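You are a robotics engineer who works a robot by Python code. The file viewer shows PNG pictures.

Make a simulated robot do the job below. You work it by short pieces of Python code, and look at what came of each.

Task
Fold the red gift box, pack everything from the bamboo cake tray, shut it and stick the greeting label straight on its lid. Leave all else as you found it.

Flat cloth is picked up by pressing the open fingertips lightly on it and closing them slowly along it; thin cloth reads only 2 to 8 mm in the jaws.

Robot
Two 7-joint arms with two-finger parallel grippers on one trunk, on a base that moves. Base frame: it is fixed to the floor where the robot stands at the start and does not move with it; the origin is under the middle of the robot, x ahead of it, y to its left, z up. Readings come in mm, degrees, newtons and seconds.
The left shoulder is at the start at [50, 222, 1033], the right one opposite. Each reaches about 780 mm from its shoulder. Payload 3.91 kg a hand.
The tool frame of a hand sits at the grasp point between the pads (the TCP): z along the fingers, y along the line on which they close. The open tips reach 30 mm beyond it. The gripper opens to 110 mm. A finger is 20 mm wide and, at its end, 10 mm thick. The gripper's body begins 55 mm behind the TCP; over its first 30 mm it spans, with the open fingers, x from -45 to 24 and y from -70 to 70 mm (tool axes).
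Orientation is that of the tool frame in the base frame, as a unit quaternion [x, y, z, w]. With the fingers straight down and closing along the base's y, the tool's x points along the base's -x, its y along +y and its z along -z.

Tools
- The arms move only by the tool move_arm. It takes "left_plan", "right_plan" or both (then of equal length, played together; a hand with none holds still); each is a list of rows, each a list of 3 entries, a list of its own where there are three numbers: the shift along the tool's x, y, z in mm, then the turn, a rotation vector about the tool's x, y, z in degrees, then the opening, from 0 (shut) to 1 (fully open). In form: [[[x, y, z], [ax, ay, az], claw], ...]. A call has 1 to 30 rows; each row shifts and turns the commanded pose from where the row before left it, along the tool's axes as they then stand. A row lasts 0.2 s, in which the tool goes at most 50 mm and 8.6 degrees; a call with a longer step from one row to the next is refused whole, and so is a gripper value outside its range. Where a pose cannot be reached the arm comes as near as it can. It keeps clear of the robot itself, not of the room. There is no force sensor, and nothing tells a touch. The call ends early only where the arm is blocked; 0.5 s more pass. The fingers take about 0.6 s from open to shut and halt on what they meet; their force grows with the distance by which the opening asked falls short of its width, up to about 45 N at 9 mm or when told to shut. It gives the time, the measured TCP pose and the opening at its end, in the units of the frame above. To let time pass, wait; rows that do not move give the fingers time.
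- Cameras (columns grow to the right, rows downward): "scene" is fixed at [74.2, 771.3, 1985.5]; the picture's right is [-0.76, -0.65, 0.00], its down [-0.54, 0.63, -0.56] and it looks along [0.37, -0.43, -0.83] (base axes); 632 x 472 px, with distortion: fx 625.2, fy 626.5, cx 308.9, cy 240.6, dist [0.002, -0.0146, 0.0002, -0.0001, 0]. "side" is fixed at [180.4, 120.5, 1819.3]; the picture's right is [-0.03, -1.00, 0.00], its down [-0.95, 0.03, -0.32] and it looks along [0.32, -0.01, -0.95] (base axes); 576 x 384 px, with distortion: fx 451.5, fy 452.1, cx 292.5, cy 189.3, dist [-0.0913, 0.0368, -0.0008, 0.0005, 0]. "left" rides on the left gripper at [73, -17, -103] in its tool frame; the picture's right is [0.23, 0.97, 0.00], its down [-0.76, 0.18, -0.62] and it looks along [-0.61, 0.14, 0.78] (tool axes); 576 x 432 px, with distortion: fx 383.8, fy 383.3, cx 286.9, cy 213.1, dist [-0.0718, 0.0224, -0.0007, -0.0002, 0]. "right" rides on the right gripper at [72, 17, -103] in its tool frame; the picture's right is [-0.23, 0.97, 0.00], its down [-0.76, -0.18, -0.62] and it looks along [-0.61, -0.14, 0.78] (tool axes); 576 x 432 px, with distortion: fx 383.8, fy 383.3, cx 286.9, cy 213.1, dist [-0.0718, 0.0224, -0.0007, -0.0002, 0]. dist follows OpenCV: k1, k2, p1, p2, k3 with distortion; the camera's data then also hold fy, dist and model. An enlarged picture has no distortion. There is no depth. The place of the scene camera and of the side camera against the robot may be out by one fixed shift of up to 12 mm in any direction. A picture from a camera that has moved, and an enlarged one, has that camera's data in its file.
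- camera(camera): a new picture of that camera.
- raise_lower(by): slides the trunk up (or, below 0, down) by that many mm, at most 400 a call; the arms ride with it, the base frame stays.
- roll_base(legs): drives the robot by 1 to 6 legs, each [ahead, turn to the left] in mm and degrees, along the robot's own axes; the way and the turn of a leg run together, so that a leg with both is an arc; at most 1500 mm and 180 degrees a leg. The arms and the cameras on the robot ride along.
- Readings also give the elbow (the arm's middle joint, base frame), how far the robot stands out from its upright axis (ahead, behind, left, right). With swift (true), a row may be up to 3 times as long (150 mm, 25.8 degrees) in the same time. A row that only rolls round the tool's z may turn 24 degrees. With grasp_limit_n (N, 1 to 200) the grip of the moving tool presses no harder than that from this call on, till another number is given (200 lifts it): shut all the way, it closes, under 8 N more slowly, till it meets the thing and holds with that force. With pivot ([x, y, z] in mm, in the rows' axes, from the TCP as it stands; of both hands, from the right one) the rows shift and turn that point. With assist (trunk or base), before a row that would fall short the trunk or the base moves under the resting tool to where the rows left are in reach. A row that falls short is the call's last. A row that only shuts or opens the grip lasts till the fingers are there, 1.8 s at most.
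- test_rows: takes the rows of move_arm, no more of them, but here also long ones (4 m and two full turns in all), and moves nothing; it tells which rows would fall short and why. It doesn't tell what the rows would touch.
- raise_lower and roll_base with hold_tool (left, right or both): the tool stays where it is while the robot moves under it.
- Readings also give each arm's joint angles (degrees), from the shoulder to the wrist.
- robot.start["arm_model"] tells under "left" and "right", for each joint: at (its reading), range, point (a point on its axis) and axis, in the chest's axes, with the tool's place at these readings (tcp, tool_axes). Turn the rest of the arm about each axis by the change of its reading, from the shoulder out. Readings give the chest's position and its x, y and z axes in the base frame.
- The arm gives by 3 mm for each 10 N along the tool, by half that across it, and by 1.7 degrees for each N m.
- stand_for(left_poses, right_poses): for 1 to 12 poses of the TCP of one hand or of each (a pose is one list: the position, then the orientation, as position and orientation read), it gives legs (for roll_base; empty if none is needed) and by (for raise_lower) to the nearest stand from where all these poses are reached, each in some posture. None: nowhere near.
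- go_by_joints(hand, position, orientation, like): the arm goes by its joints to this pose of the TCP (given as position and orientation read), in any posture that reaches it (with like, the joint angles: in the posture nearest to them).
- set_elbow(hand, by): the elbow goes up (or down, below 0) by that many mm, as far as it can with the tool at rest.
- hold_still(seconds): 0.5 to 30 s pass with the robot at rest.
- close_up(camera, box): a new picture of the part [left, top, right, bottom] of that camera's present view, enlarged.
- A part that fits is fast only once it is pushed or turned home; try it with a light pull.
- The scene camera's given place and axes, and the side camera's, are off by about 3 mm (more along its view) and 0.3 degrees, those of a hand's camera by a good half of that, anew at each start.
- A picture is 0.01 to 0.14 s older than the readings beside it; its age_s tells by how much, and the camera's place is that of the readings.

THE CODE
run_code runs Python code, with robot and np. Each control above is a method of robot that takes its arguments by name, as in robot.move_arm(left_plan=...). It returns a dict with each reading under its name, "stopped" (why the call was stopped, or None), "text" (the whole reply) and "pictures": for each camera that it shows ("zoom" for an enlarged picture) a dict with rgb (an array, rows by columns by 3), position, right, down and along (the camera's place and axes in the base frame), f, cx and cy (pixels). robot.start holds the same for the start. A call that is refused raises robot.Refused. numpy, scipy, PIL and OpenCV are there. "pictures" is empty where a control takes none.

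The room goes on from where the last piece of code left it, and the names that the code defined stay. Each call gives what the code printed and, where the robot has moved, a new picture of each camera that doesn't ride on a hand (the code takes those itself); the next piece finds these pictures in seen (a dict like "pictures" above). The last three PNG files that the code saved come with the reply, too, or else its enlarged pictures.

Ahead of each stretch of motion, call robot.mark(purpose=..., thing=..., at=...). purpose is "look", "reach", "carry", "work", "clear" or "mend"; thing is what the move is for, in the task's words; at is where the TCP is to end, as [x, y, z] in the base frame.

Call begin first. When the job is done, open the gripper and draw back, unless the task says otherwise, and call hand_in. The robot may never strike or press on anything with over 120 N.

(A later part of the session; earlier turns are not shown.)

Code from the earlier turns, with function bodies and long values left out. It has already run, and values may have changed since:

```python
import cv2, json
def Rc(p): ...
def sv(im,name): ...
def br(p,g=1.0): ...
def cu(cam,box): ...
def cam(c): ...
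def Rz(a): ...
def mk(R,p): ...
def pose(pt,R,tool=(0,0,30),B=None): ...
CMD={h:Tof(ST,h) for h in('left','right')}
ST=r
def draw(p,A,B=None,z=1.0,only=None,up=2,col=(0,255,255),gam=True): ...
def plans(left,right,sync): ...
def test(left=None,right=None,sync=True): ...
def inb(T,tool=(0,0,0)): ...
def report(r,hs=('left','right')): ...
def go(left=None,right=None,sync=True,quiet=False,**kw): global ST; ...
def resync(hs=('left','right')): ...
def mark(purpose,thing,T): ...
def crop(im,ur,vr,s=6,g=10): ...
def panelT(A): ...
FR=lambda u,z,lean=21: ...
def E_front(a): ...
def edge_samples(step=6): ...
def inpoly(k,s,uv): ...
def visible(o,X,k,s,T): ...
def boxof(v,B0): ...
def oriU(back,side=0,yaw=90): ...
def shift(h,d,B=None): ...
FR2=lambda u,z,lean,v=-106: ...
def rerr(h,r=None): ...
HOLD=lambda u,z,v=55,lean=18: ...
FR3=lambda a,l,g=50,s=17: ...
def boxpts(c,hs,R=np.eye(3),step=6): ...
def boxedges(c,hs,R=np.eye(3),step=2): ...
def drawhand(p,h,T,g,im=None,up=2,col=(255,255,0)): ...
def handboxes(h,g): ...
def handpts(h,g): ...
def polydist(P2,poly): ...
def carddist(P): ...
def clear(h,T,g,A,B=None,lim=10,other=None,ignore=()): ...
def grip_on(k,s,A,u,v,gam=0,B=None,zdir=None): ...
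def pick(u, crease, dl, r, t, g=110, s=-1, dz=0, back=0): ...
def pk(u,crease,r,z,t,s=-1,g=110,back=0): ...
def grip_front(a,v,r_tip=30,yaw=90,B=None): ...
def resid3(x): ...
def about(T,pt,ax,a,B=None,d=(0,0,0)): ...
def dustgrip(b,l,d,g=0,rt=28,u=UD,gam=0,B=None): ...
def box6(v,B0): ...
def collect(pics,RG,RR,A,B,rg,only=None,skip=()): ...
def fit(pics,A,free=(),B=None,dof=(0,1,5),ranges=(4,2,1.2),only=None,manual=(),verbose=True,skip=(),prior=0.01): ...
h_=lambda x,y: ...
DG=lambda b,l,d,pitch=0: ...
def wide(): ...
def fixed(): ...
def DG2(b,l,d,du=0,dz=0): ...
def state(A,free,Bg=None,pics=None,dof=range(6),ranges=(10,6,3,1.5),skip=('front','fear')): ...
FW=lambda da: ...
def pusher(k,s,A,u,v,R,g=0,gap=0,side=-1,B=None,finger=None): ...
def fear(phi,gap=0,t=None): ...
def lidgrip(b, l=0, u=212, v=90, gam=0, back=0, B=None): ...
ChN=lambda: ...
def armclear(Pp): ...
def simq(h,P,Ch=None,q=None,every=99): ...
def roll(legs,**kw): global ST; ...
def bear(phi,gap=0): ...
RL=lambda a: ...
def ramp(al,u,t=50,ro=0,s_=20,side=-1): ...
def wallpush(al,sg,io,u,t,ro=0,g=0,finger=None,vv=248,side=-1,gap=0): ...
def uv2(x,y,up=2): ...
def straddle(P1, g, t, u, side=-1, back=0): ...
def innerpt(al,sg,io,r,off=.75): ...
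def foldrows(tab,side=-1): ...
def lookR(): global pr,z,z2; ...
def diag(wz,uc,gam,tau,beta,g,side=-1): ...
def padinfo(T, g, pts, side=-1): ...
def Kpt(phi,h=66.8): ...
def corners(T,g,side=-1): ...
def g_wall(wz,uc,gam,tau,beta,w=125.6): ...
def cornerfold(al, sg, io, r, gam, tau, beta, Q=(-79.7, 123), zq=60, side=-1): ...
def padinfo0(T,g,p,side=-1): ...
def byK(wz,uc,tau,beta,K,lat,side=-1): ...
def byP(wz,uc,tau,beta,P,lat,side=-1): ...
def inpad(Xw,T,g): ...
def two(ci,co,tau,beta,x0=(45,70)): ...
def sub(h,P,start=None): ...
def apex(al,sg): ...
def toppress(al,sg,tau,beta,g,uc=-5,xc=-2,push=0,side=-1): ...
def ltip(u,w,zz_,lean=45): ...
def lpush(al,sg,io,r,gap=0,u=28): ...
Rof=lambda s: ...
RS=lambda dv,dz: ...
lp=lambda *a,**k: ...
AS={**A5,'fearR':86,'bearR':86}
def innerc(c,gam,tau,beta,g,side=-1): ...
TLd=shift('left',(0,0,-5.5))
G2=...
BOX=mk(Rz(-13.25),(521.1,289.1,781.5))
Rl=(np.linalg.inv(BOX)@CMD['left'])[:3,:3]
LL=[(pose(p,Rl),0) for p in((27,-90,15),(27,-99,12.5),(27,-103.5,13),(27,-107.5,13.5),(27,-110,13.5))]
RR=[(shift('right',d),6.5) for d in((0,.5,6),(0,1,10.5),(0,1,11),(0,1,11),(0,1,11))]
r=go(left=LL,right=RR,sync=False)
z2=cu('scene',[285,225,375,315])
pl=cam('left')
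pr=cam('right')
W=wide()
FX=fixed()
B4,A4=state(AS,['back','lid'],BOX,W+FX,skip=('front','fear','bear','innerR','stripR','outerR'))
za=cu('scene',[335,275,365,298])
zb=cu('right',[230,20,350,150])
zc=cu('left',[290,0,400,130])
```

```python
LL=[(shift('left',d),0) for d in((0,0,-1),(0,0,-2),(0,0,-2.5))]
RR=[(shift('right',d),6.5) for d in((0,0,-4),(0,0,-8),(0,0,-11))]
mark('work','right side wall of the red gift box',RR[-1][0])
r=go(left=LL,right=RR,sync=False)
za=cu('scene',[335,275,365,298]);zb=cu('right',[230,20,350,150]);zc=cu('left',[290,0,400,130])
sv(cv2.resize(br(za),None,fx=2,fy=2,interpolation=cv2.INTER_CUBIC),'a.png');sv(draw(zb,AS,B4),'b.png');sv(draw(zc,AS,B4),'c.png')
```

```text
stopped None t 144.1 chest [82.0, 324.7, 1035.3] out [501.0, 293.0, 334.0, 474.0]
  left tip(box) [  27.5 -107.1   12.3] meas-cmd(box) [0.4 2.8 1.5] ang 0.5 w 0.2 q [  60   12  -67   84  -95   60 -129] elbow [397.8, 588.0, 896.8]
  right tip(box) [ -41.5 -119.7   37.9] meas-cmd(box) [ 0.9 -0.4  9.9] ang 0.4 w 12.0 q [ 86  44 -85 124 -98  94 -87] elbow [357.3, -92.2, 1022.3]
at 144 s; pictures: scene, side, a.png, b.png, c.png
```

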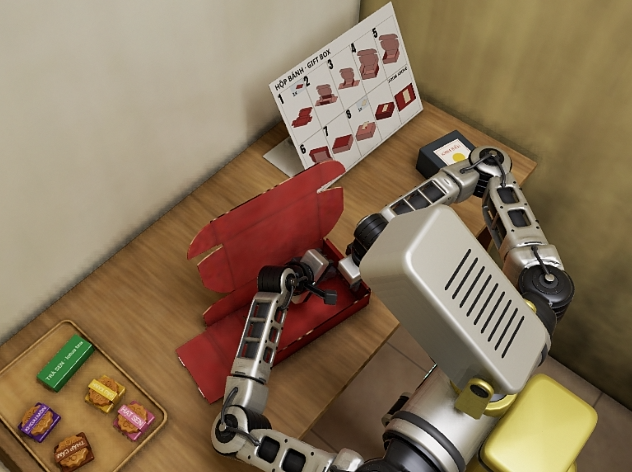

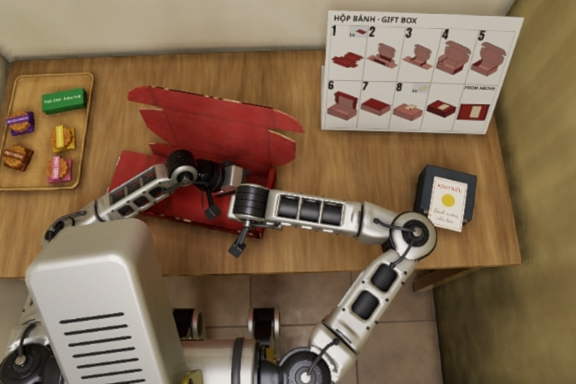

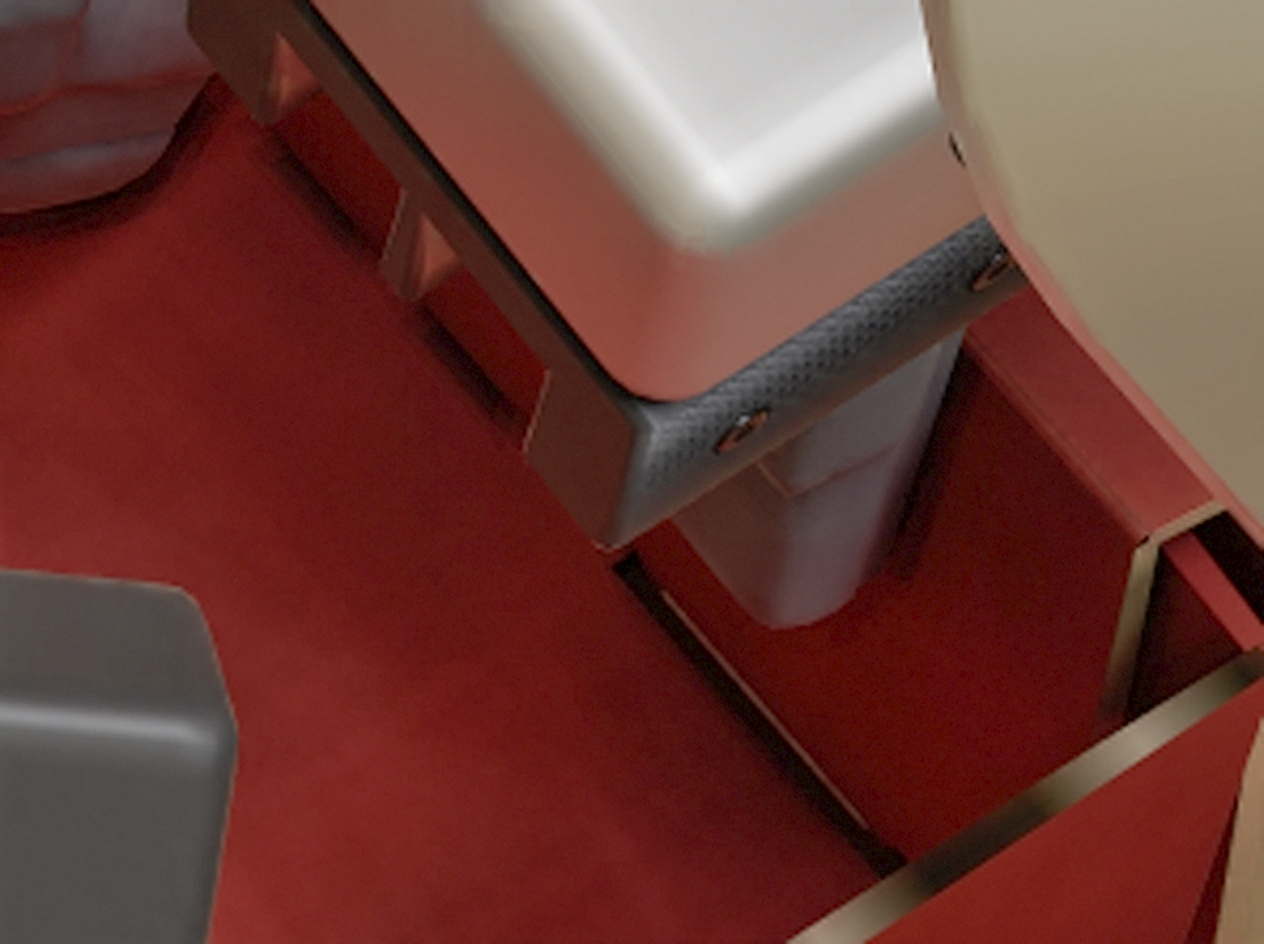

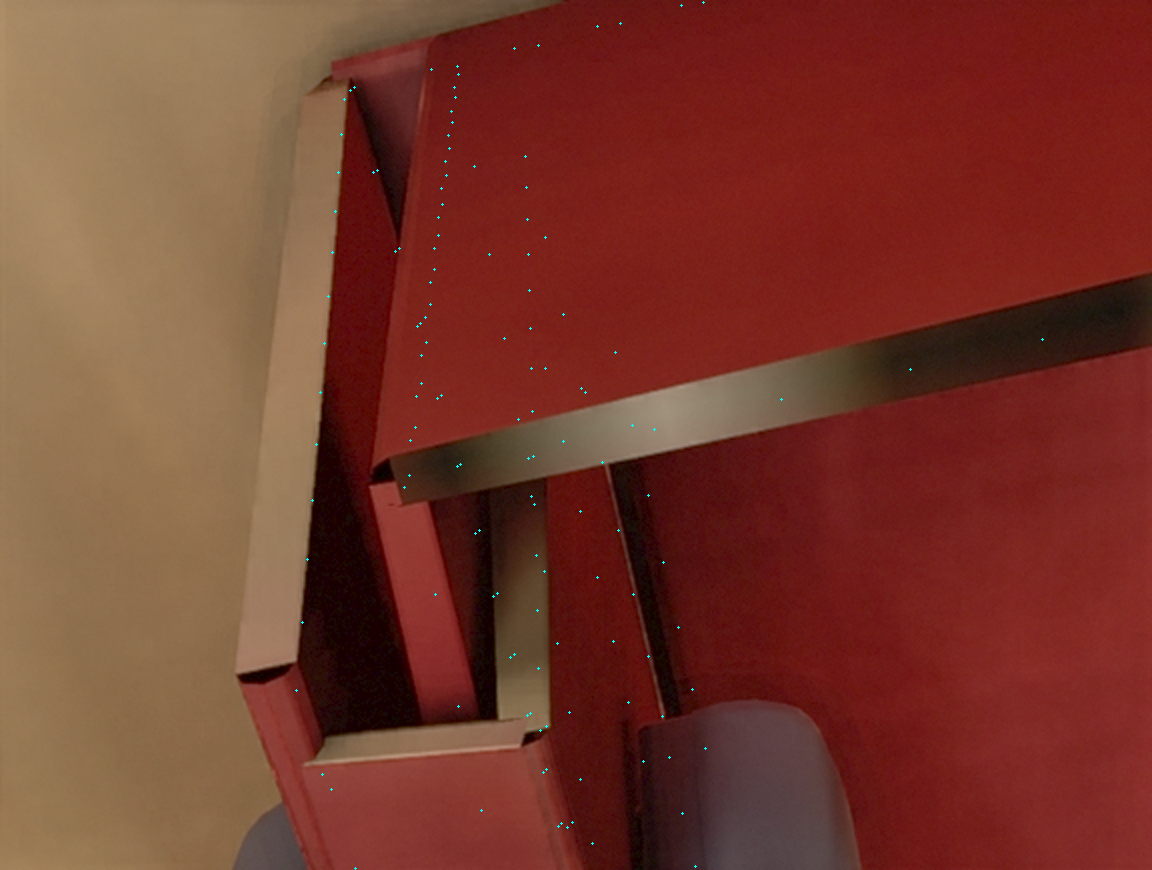

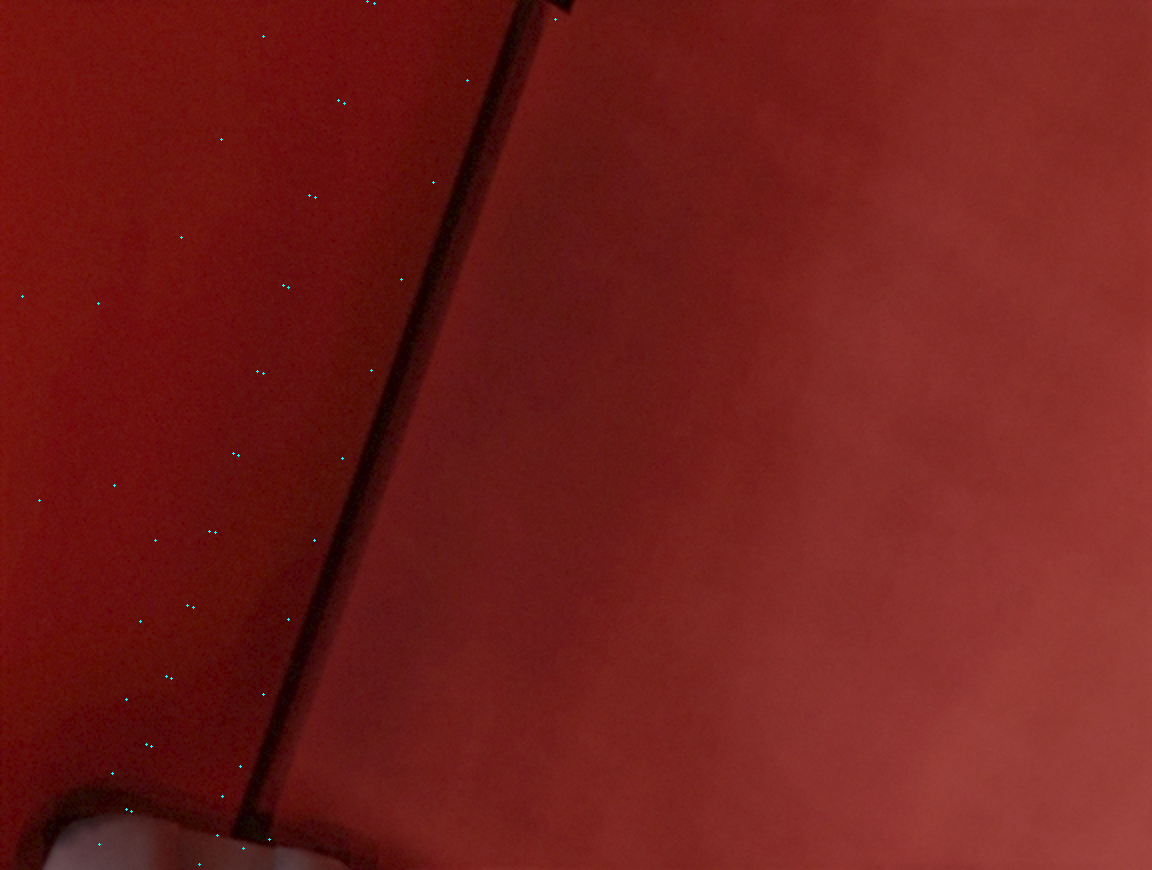

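```python
def rayd(p,uv): return np.array([(uv[0]-p['cx'])/p['f'],(uv[1]-p['cy'])/p['f'],1.])@Rc(p)
def edgeang(p,a,b,B):
    n=B[:3,:3].T@np.cross(rayd(p,uv2(*a)),rayd(p,uv2(*b)))
    # direction (0,cos,sin) lying in that plane
    return np.degrees(np.arctan(-n[1]/n[2]))
print('front wall top',edgeang(zb,(392,455),(1150,273),B4),'strip',edgeang(zb,(305,762),(522,747),B4),'strip under',edgeang(zb,(322,737),(528,718),B4))
print('outer',edgeang(zb,(305,97),(237,672),B4),edgeang(zb,(348,82),(297,660),B4),'inner',edgeang(zb,(547,480),(548,728),B4),edgeang(zb,(491,492),(497,716),B4))
zd=cu('left',[90,0,200,110]);sv(draw(zd,AS,B4),'a.png')
ze=cu('scene',[318,232,340,250]);sv(cv2.resize(br(ze),None,fx=2,fy=2,interpolation=cv2.INTER_CUBIC),'b.png')
zf=cu('right',[280,70,340,135]);sv(cv2.resize(br(zf),None,fx=2,fy=2,interpolation=cv2.INTER_CUBIC),'c.png')
```

```text
front wall top -0.6016709292880934 strip 14.035440078755004 strip under 12.204747584736904
outer -89.7900934251097 -89.79273324194219 inner -88.64288050172776 89.7741681662178
at 144 s; pictures: a.png, b.png, c.png
```

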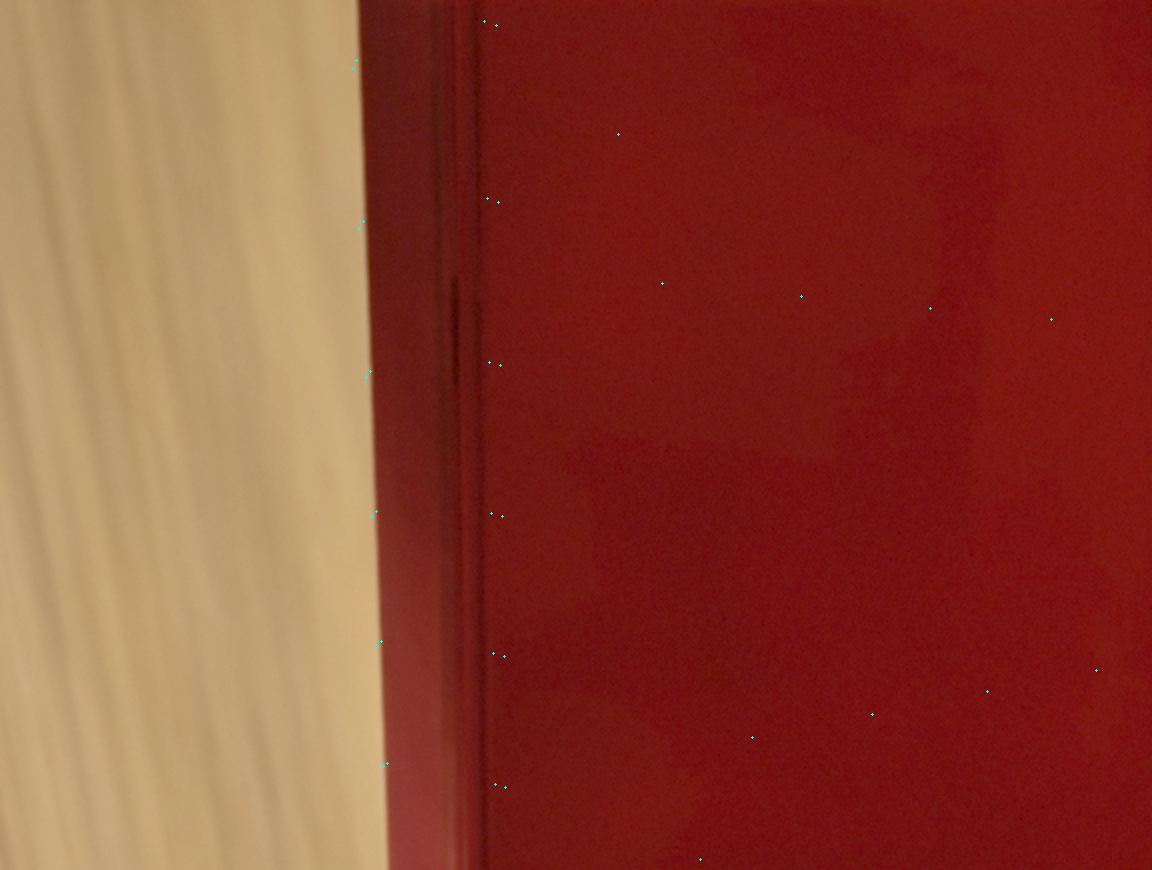

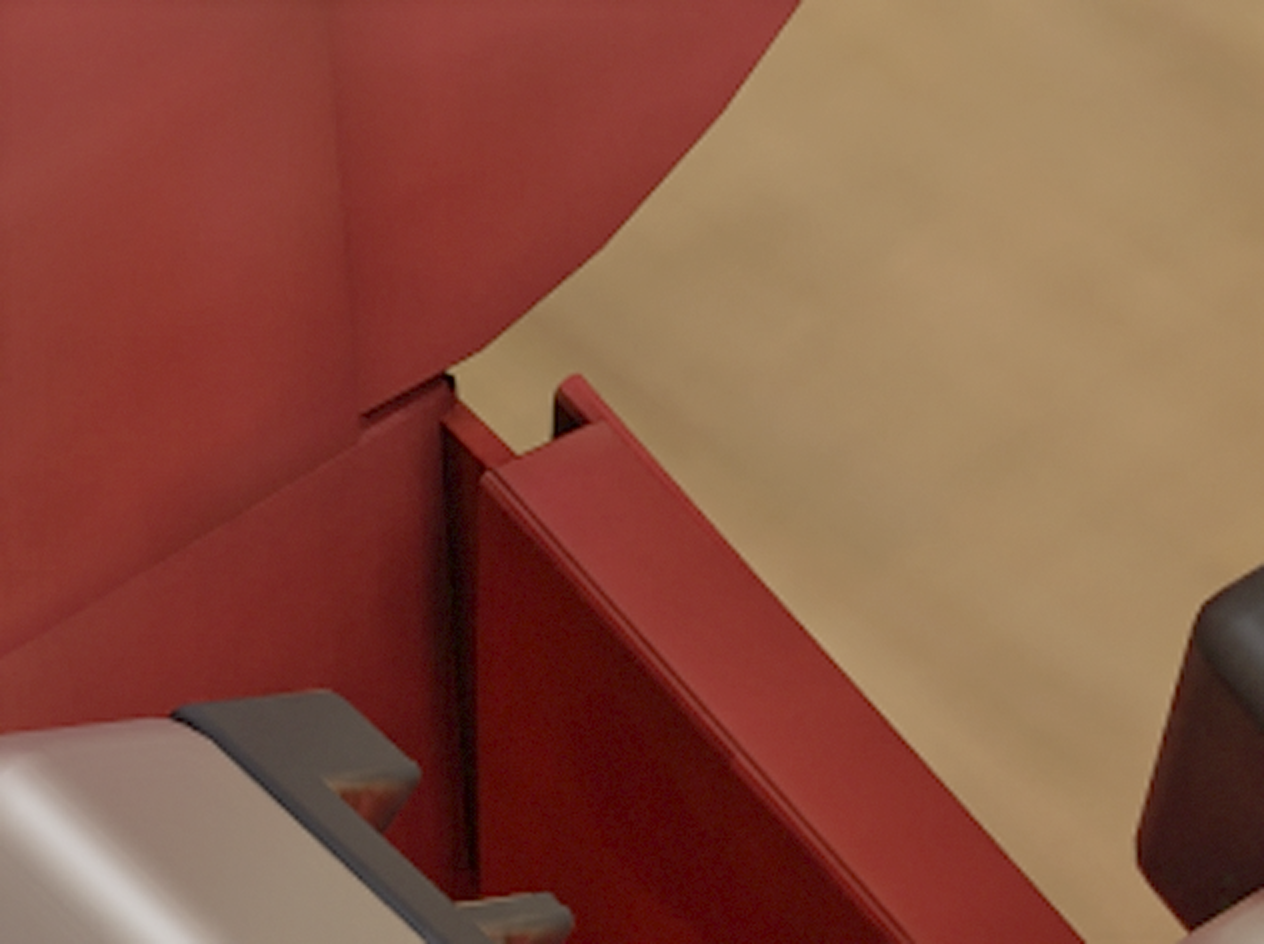

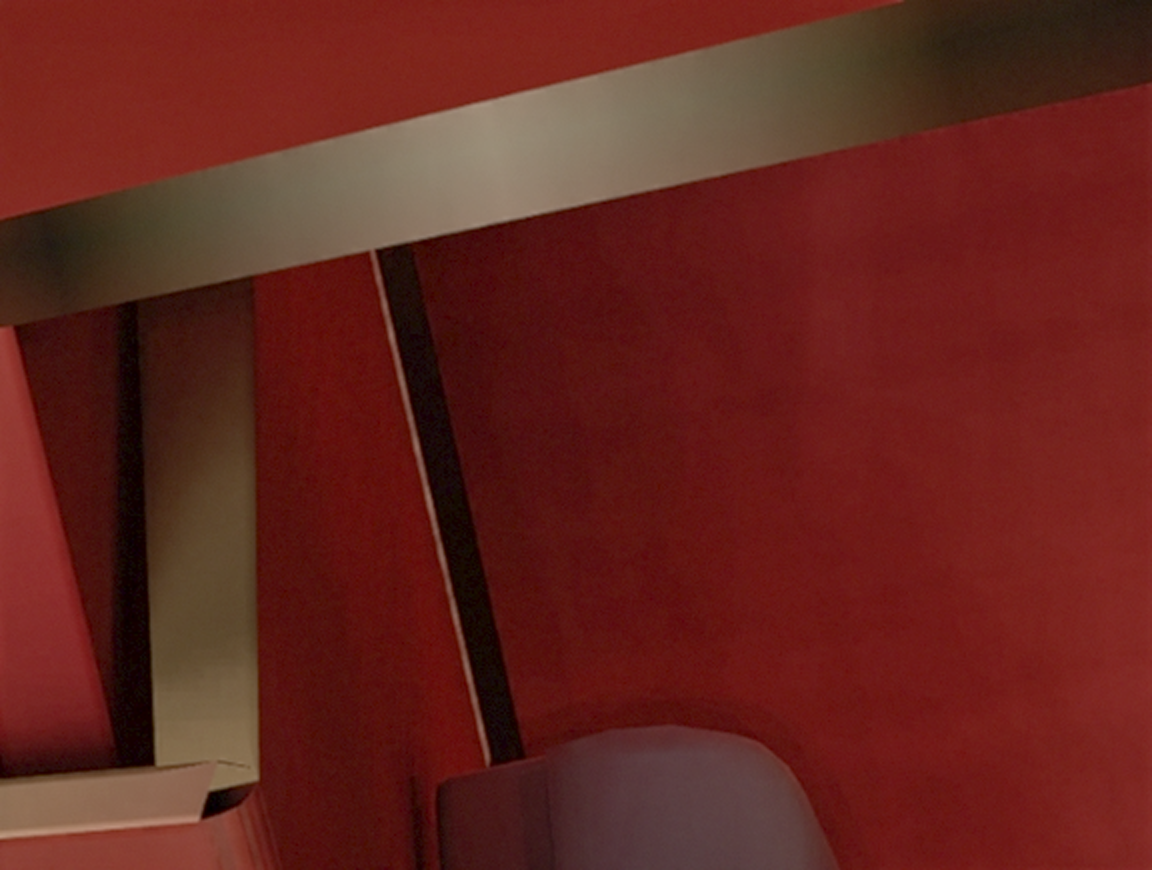

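```python
LL=[(shift('left',d),0) for d in((0,0,0),(0,0,-1),(0,0,-2))]
RR=[(shift('right',d),10) for d in((0,0,0),(0,0,-1.5),(0,0,-3))]
mark('work','right side wall of the red gift box',RR[-1][0])
r=go(left=LL,right=RR,sync=False)
za=cu('scene',[335,275,365,298]);zb=cu('right',[230,20,350,150]);zc=cu('left',[290,0,400,130])
sv(cv2.resize(br(za),None,fx=2,fy=2,interpolation=cv2.INTER_CUBIC),'a.png');sv(draw(zb,AS,B4),'b.png');sv(draw(zc,AS,B4),'c.png')
```

```text
stopped None t 145.3 chest [82.3, 324.9, 1035.0] out [502.0, 293.0, 334.0, 473.0]
  left tip(box) [  27.6 -108.4   10.7] meas-cmd(box) [0.6 1.6 1.8] ang 0.4 w 0.2 q [  60   12  -67   84  -95   60 -129] elbow [398.1, 586.5, 893.7]
  right tip(box) [ -41.6 -118.4   31. ] meas-cmd(box) [0.4 0.9 5.9] ang 0.7 w 12.9 q [  85   44  -86  125 -100   93  -87] elbow [359.3, -91.6, 1016.6]
at 145 s; pictures: scene, side, a.png, b.png, c.png
```

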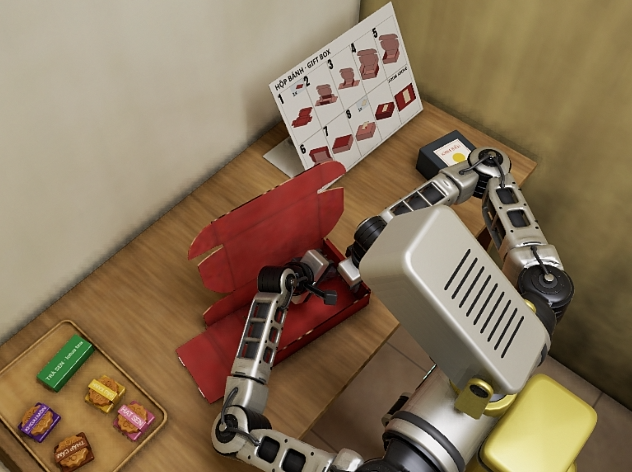

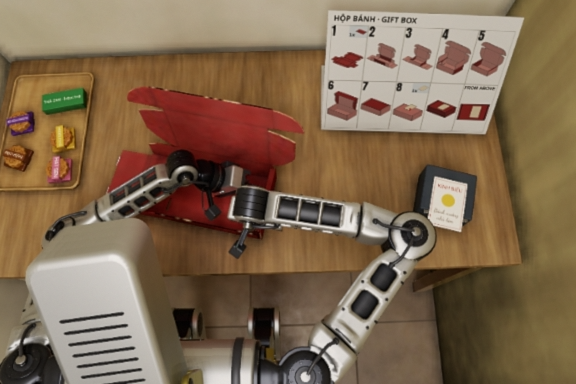

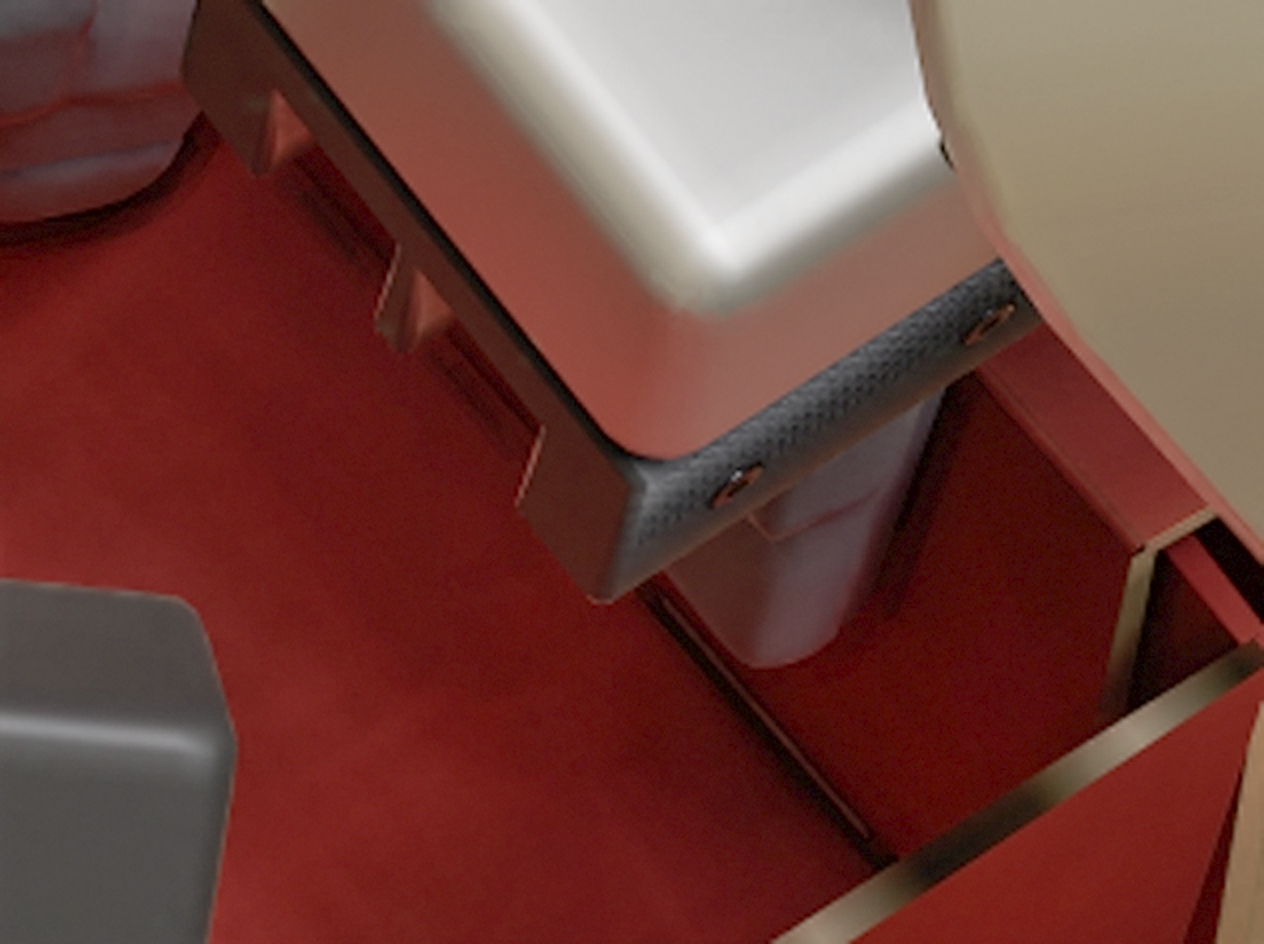

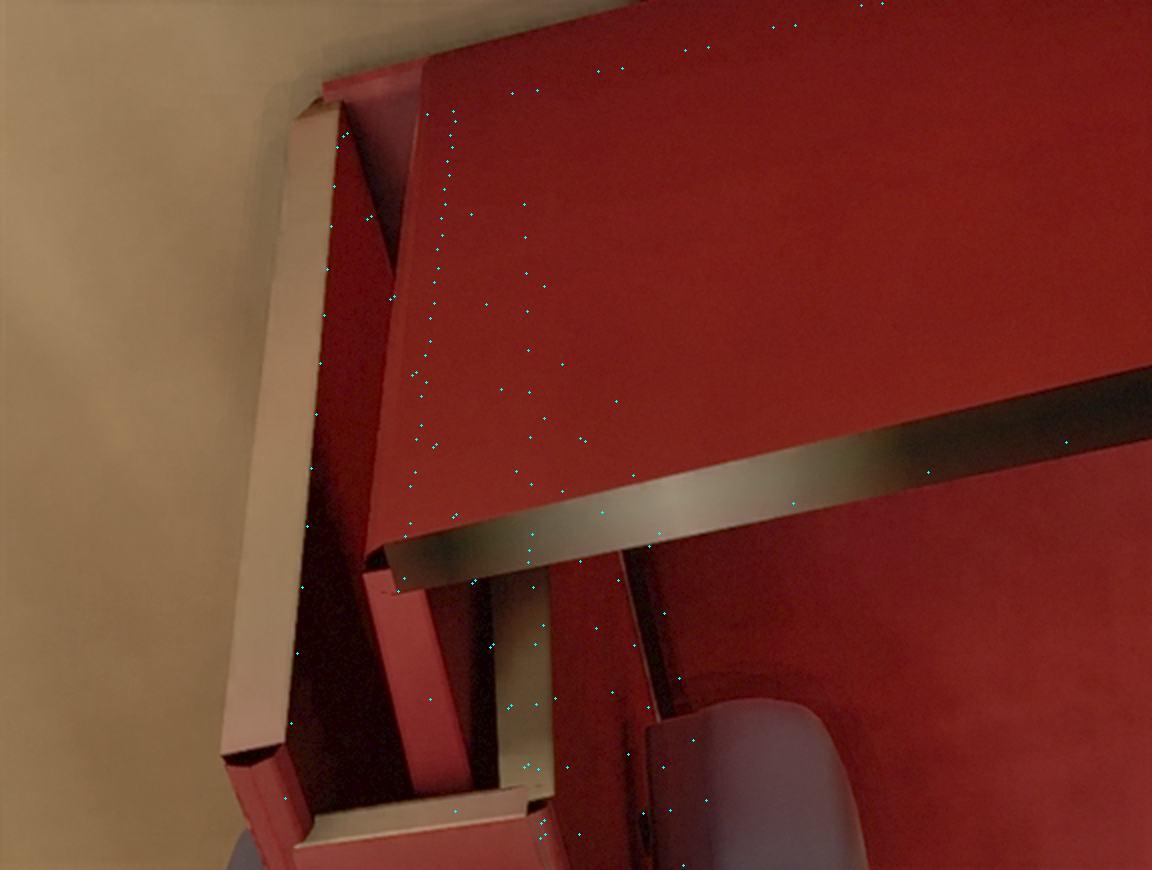

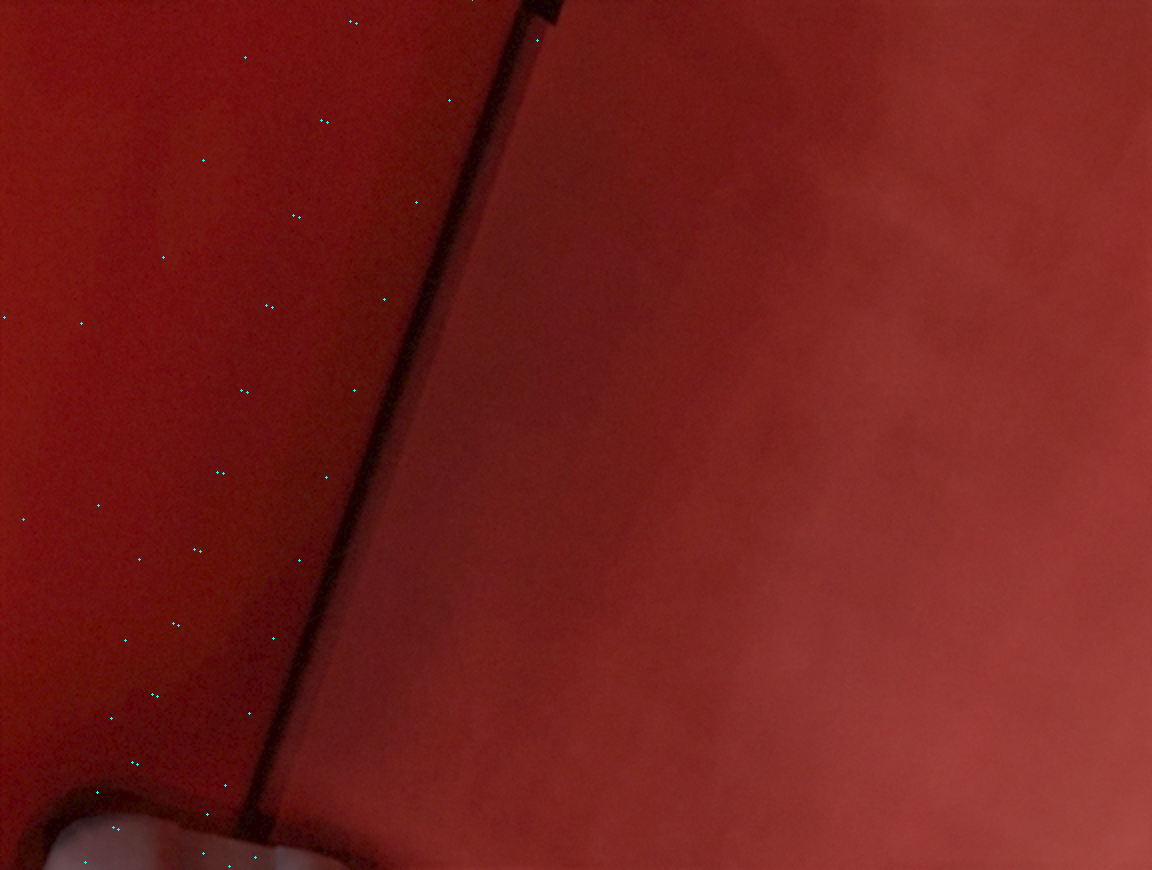

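```python
print('front wall top',edgeang(zb,(385,545),(1150,367),B4),'strip',edgeang(zb,(294,847),(528,814),B4),edgeang(zb,(314,816),(527,786),B4))
BOX=mk(Rz(-13.3),(521.6,289.3,781.5))
LL=[(shift('left',d),0) for d in((0,5,4),(0,16,14),(0,32,30))]
RR=[(shift('right',d),g_) for d,g_ in(((0,0,3),10),((0,0,5),17),((0,0,5),17))]
mark('clear','right inner wall of the red gift box',LL[-1][0])
r=go(left=LL,right=RR,sync=False)
za=cu('scene',[305,235,365,295]);zb=cu('right',[230,20,350,150]);pl=cam('left')
sv(cv2.resize(br(za),None,fx=2,fy=2,interpolation=cv2.INTER_CUBIC),'a.png');sv(draw(zb,AS,BOX),'b.png');sv(draw(pl,AS,BOX),'c.png')
```

```text
front wall top -0.6847535919498227 strip 6.2759315013934005 6.531364925755596
stopped None t 146.7 chest [84.6, 325.5, 1035.1] out [509.0, 293.0, 358.0, 472.0]
  left tip(box) [ 26.9 -78.8  38.5] meas-cmd(box) [ 0.3 -0.6 -0.4] ang 0.3 w 0.2 q [  62   16  -64   88  -92   64 -129] elbow [399.5, 608.7, 905.6]
  right tip(box) [ -42.8 -120.9   29.4] meas-cmd(box) [ 0.1 -1.1 -0.6] ang 0.2 w 17.0 q [ 85  43 -86 124 -99  93 -87] elbow [358.2, -89.9, 1013.7]
at 147 s; pictures: scene, side, a.png, b.png, c.png
```

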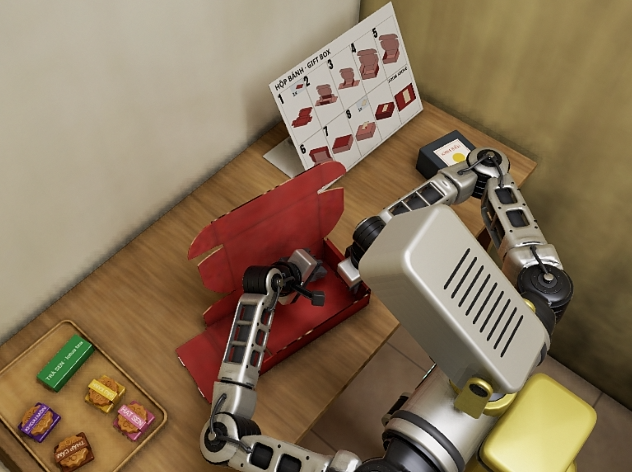

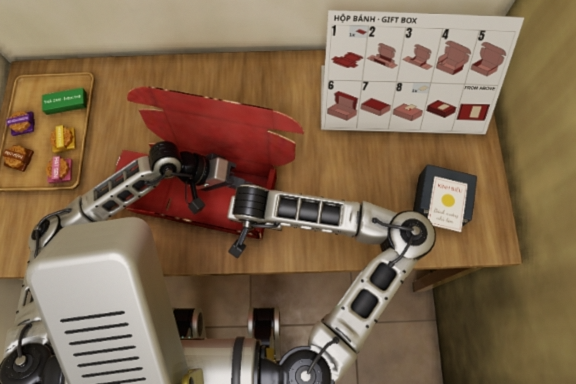

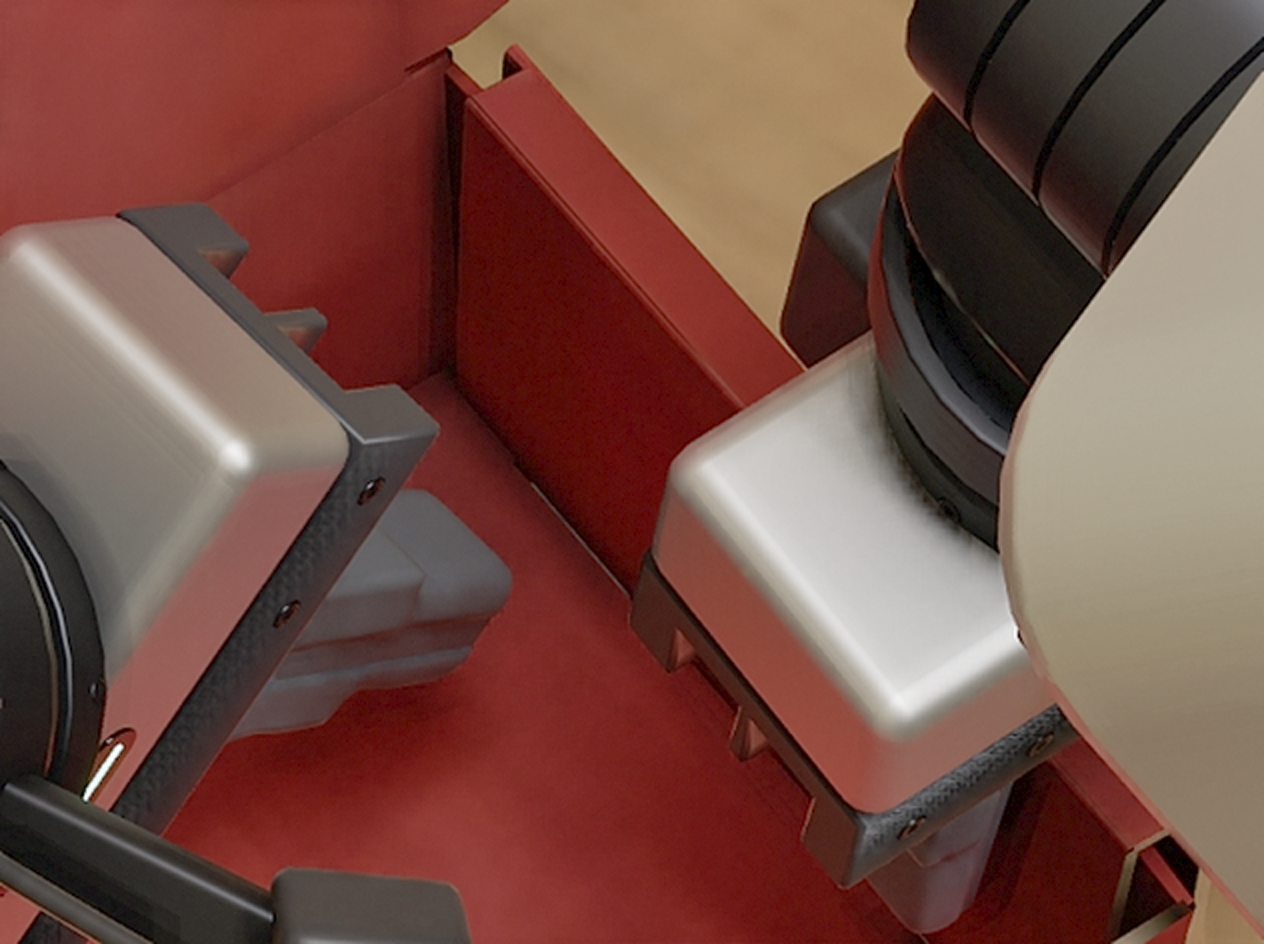

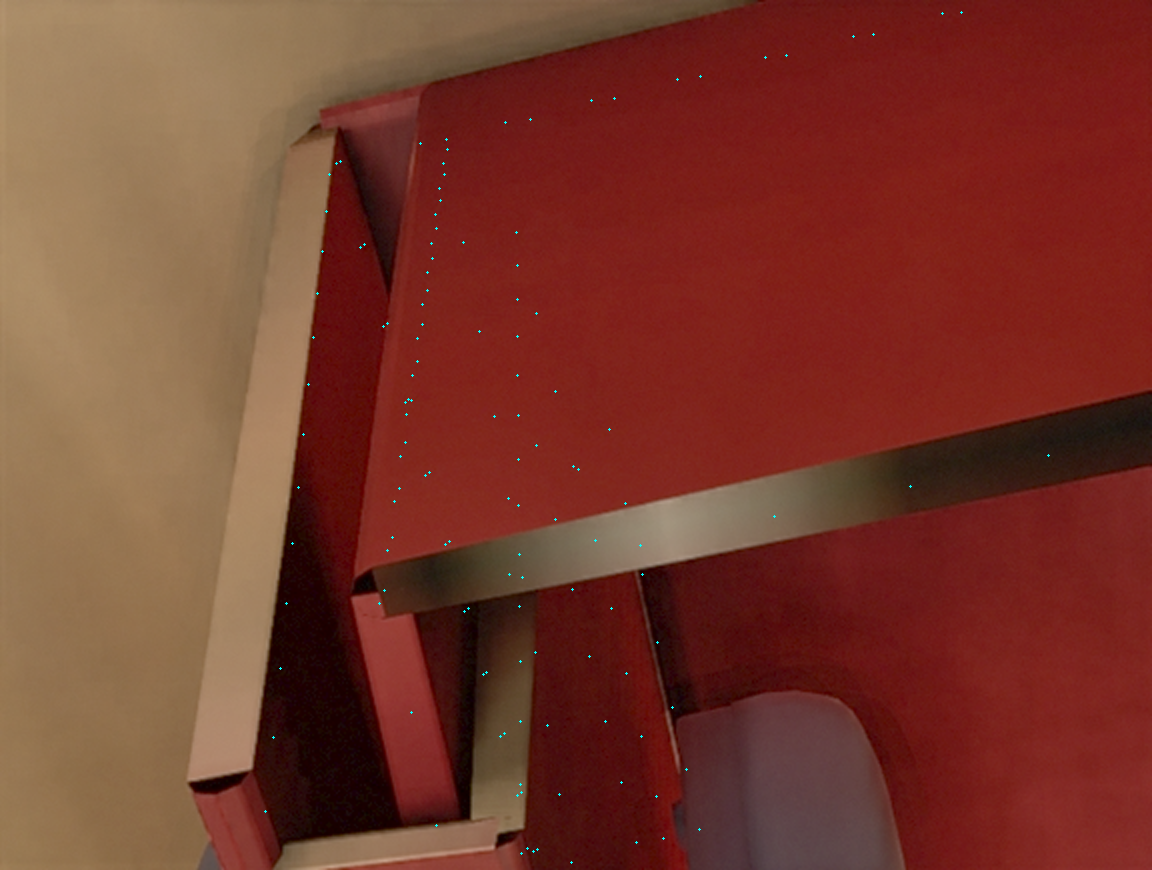

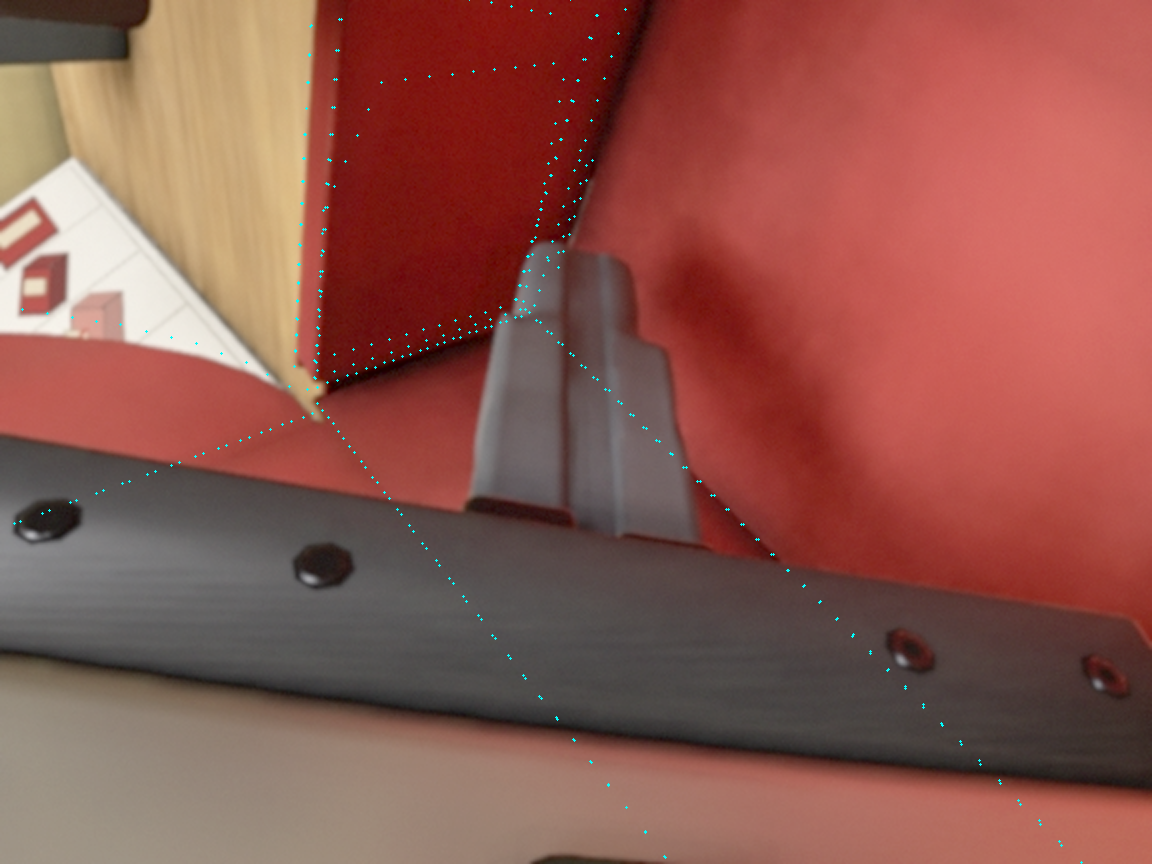

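```python
print('front wall top',edgeang(zb,(373,569),(1150,391),BOX),'strip',edgeang(zb,(283,843),(496,817),BOX))
print('outer',edgeang(zb,(291,147),(188,782),BOX),edgeang(zb,(335,130),(252,770),BOX),'inner',edgeang(zb,(537,592),(524,830),BOX),edgeang(zb,(477,604),(471,820),BOX))
zg=cu('right',[200,120,380,290]);zh=cu('left',[270,20,370,130]);zi=cu('scene',[322,255,345,273])
sv(draw(zg,AS,BOX),'a.png');sv(cv2.resize(br(zh),None,fx=2,fy=2,interpolation=cv2.INTER_CUBIC),'b.png');sv(cv2.resize(br(zi),None,fx=2,fy=2,interpolation=cv2.INTER_CUBIC),'c.png')
```

```text
front wall top -0.6811263904287925 strip 8.058694187473272
outer -89.2267071490007 -89.29358979363074 inner -87.23624023603891 -89.06166762933591
at 147 s; pictures: a.png, b.png, c.png
```

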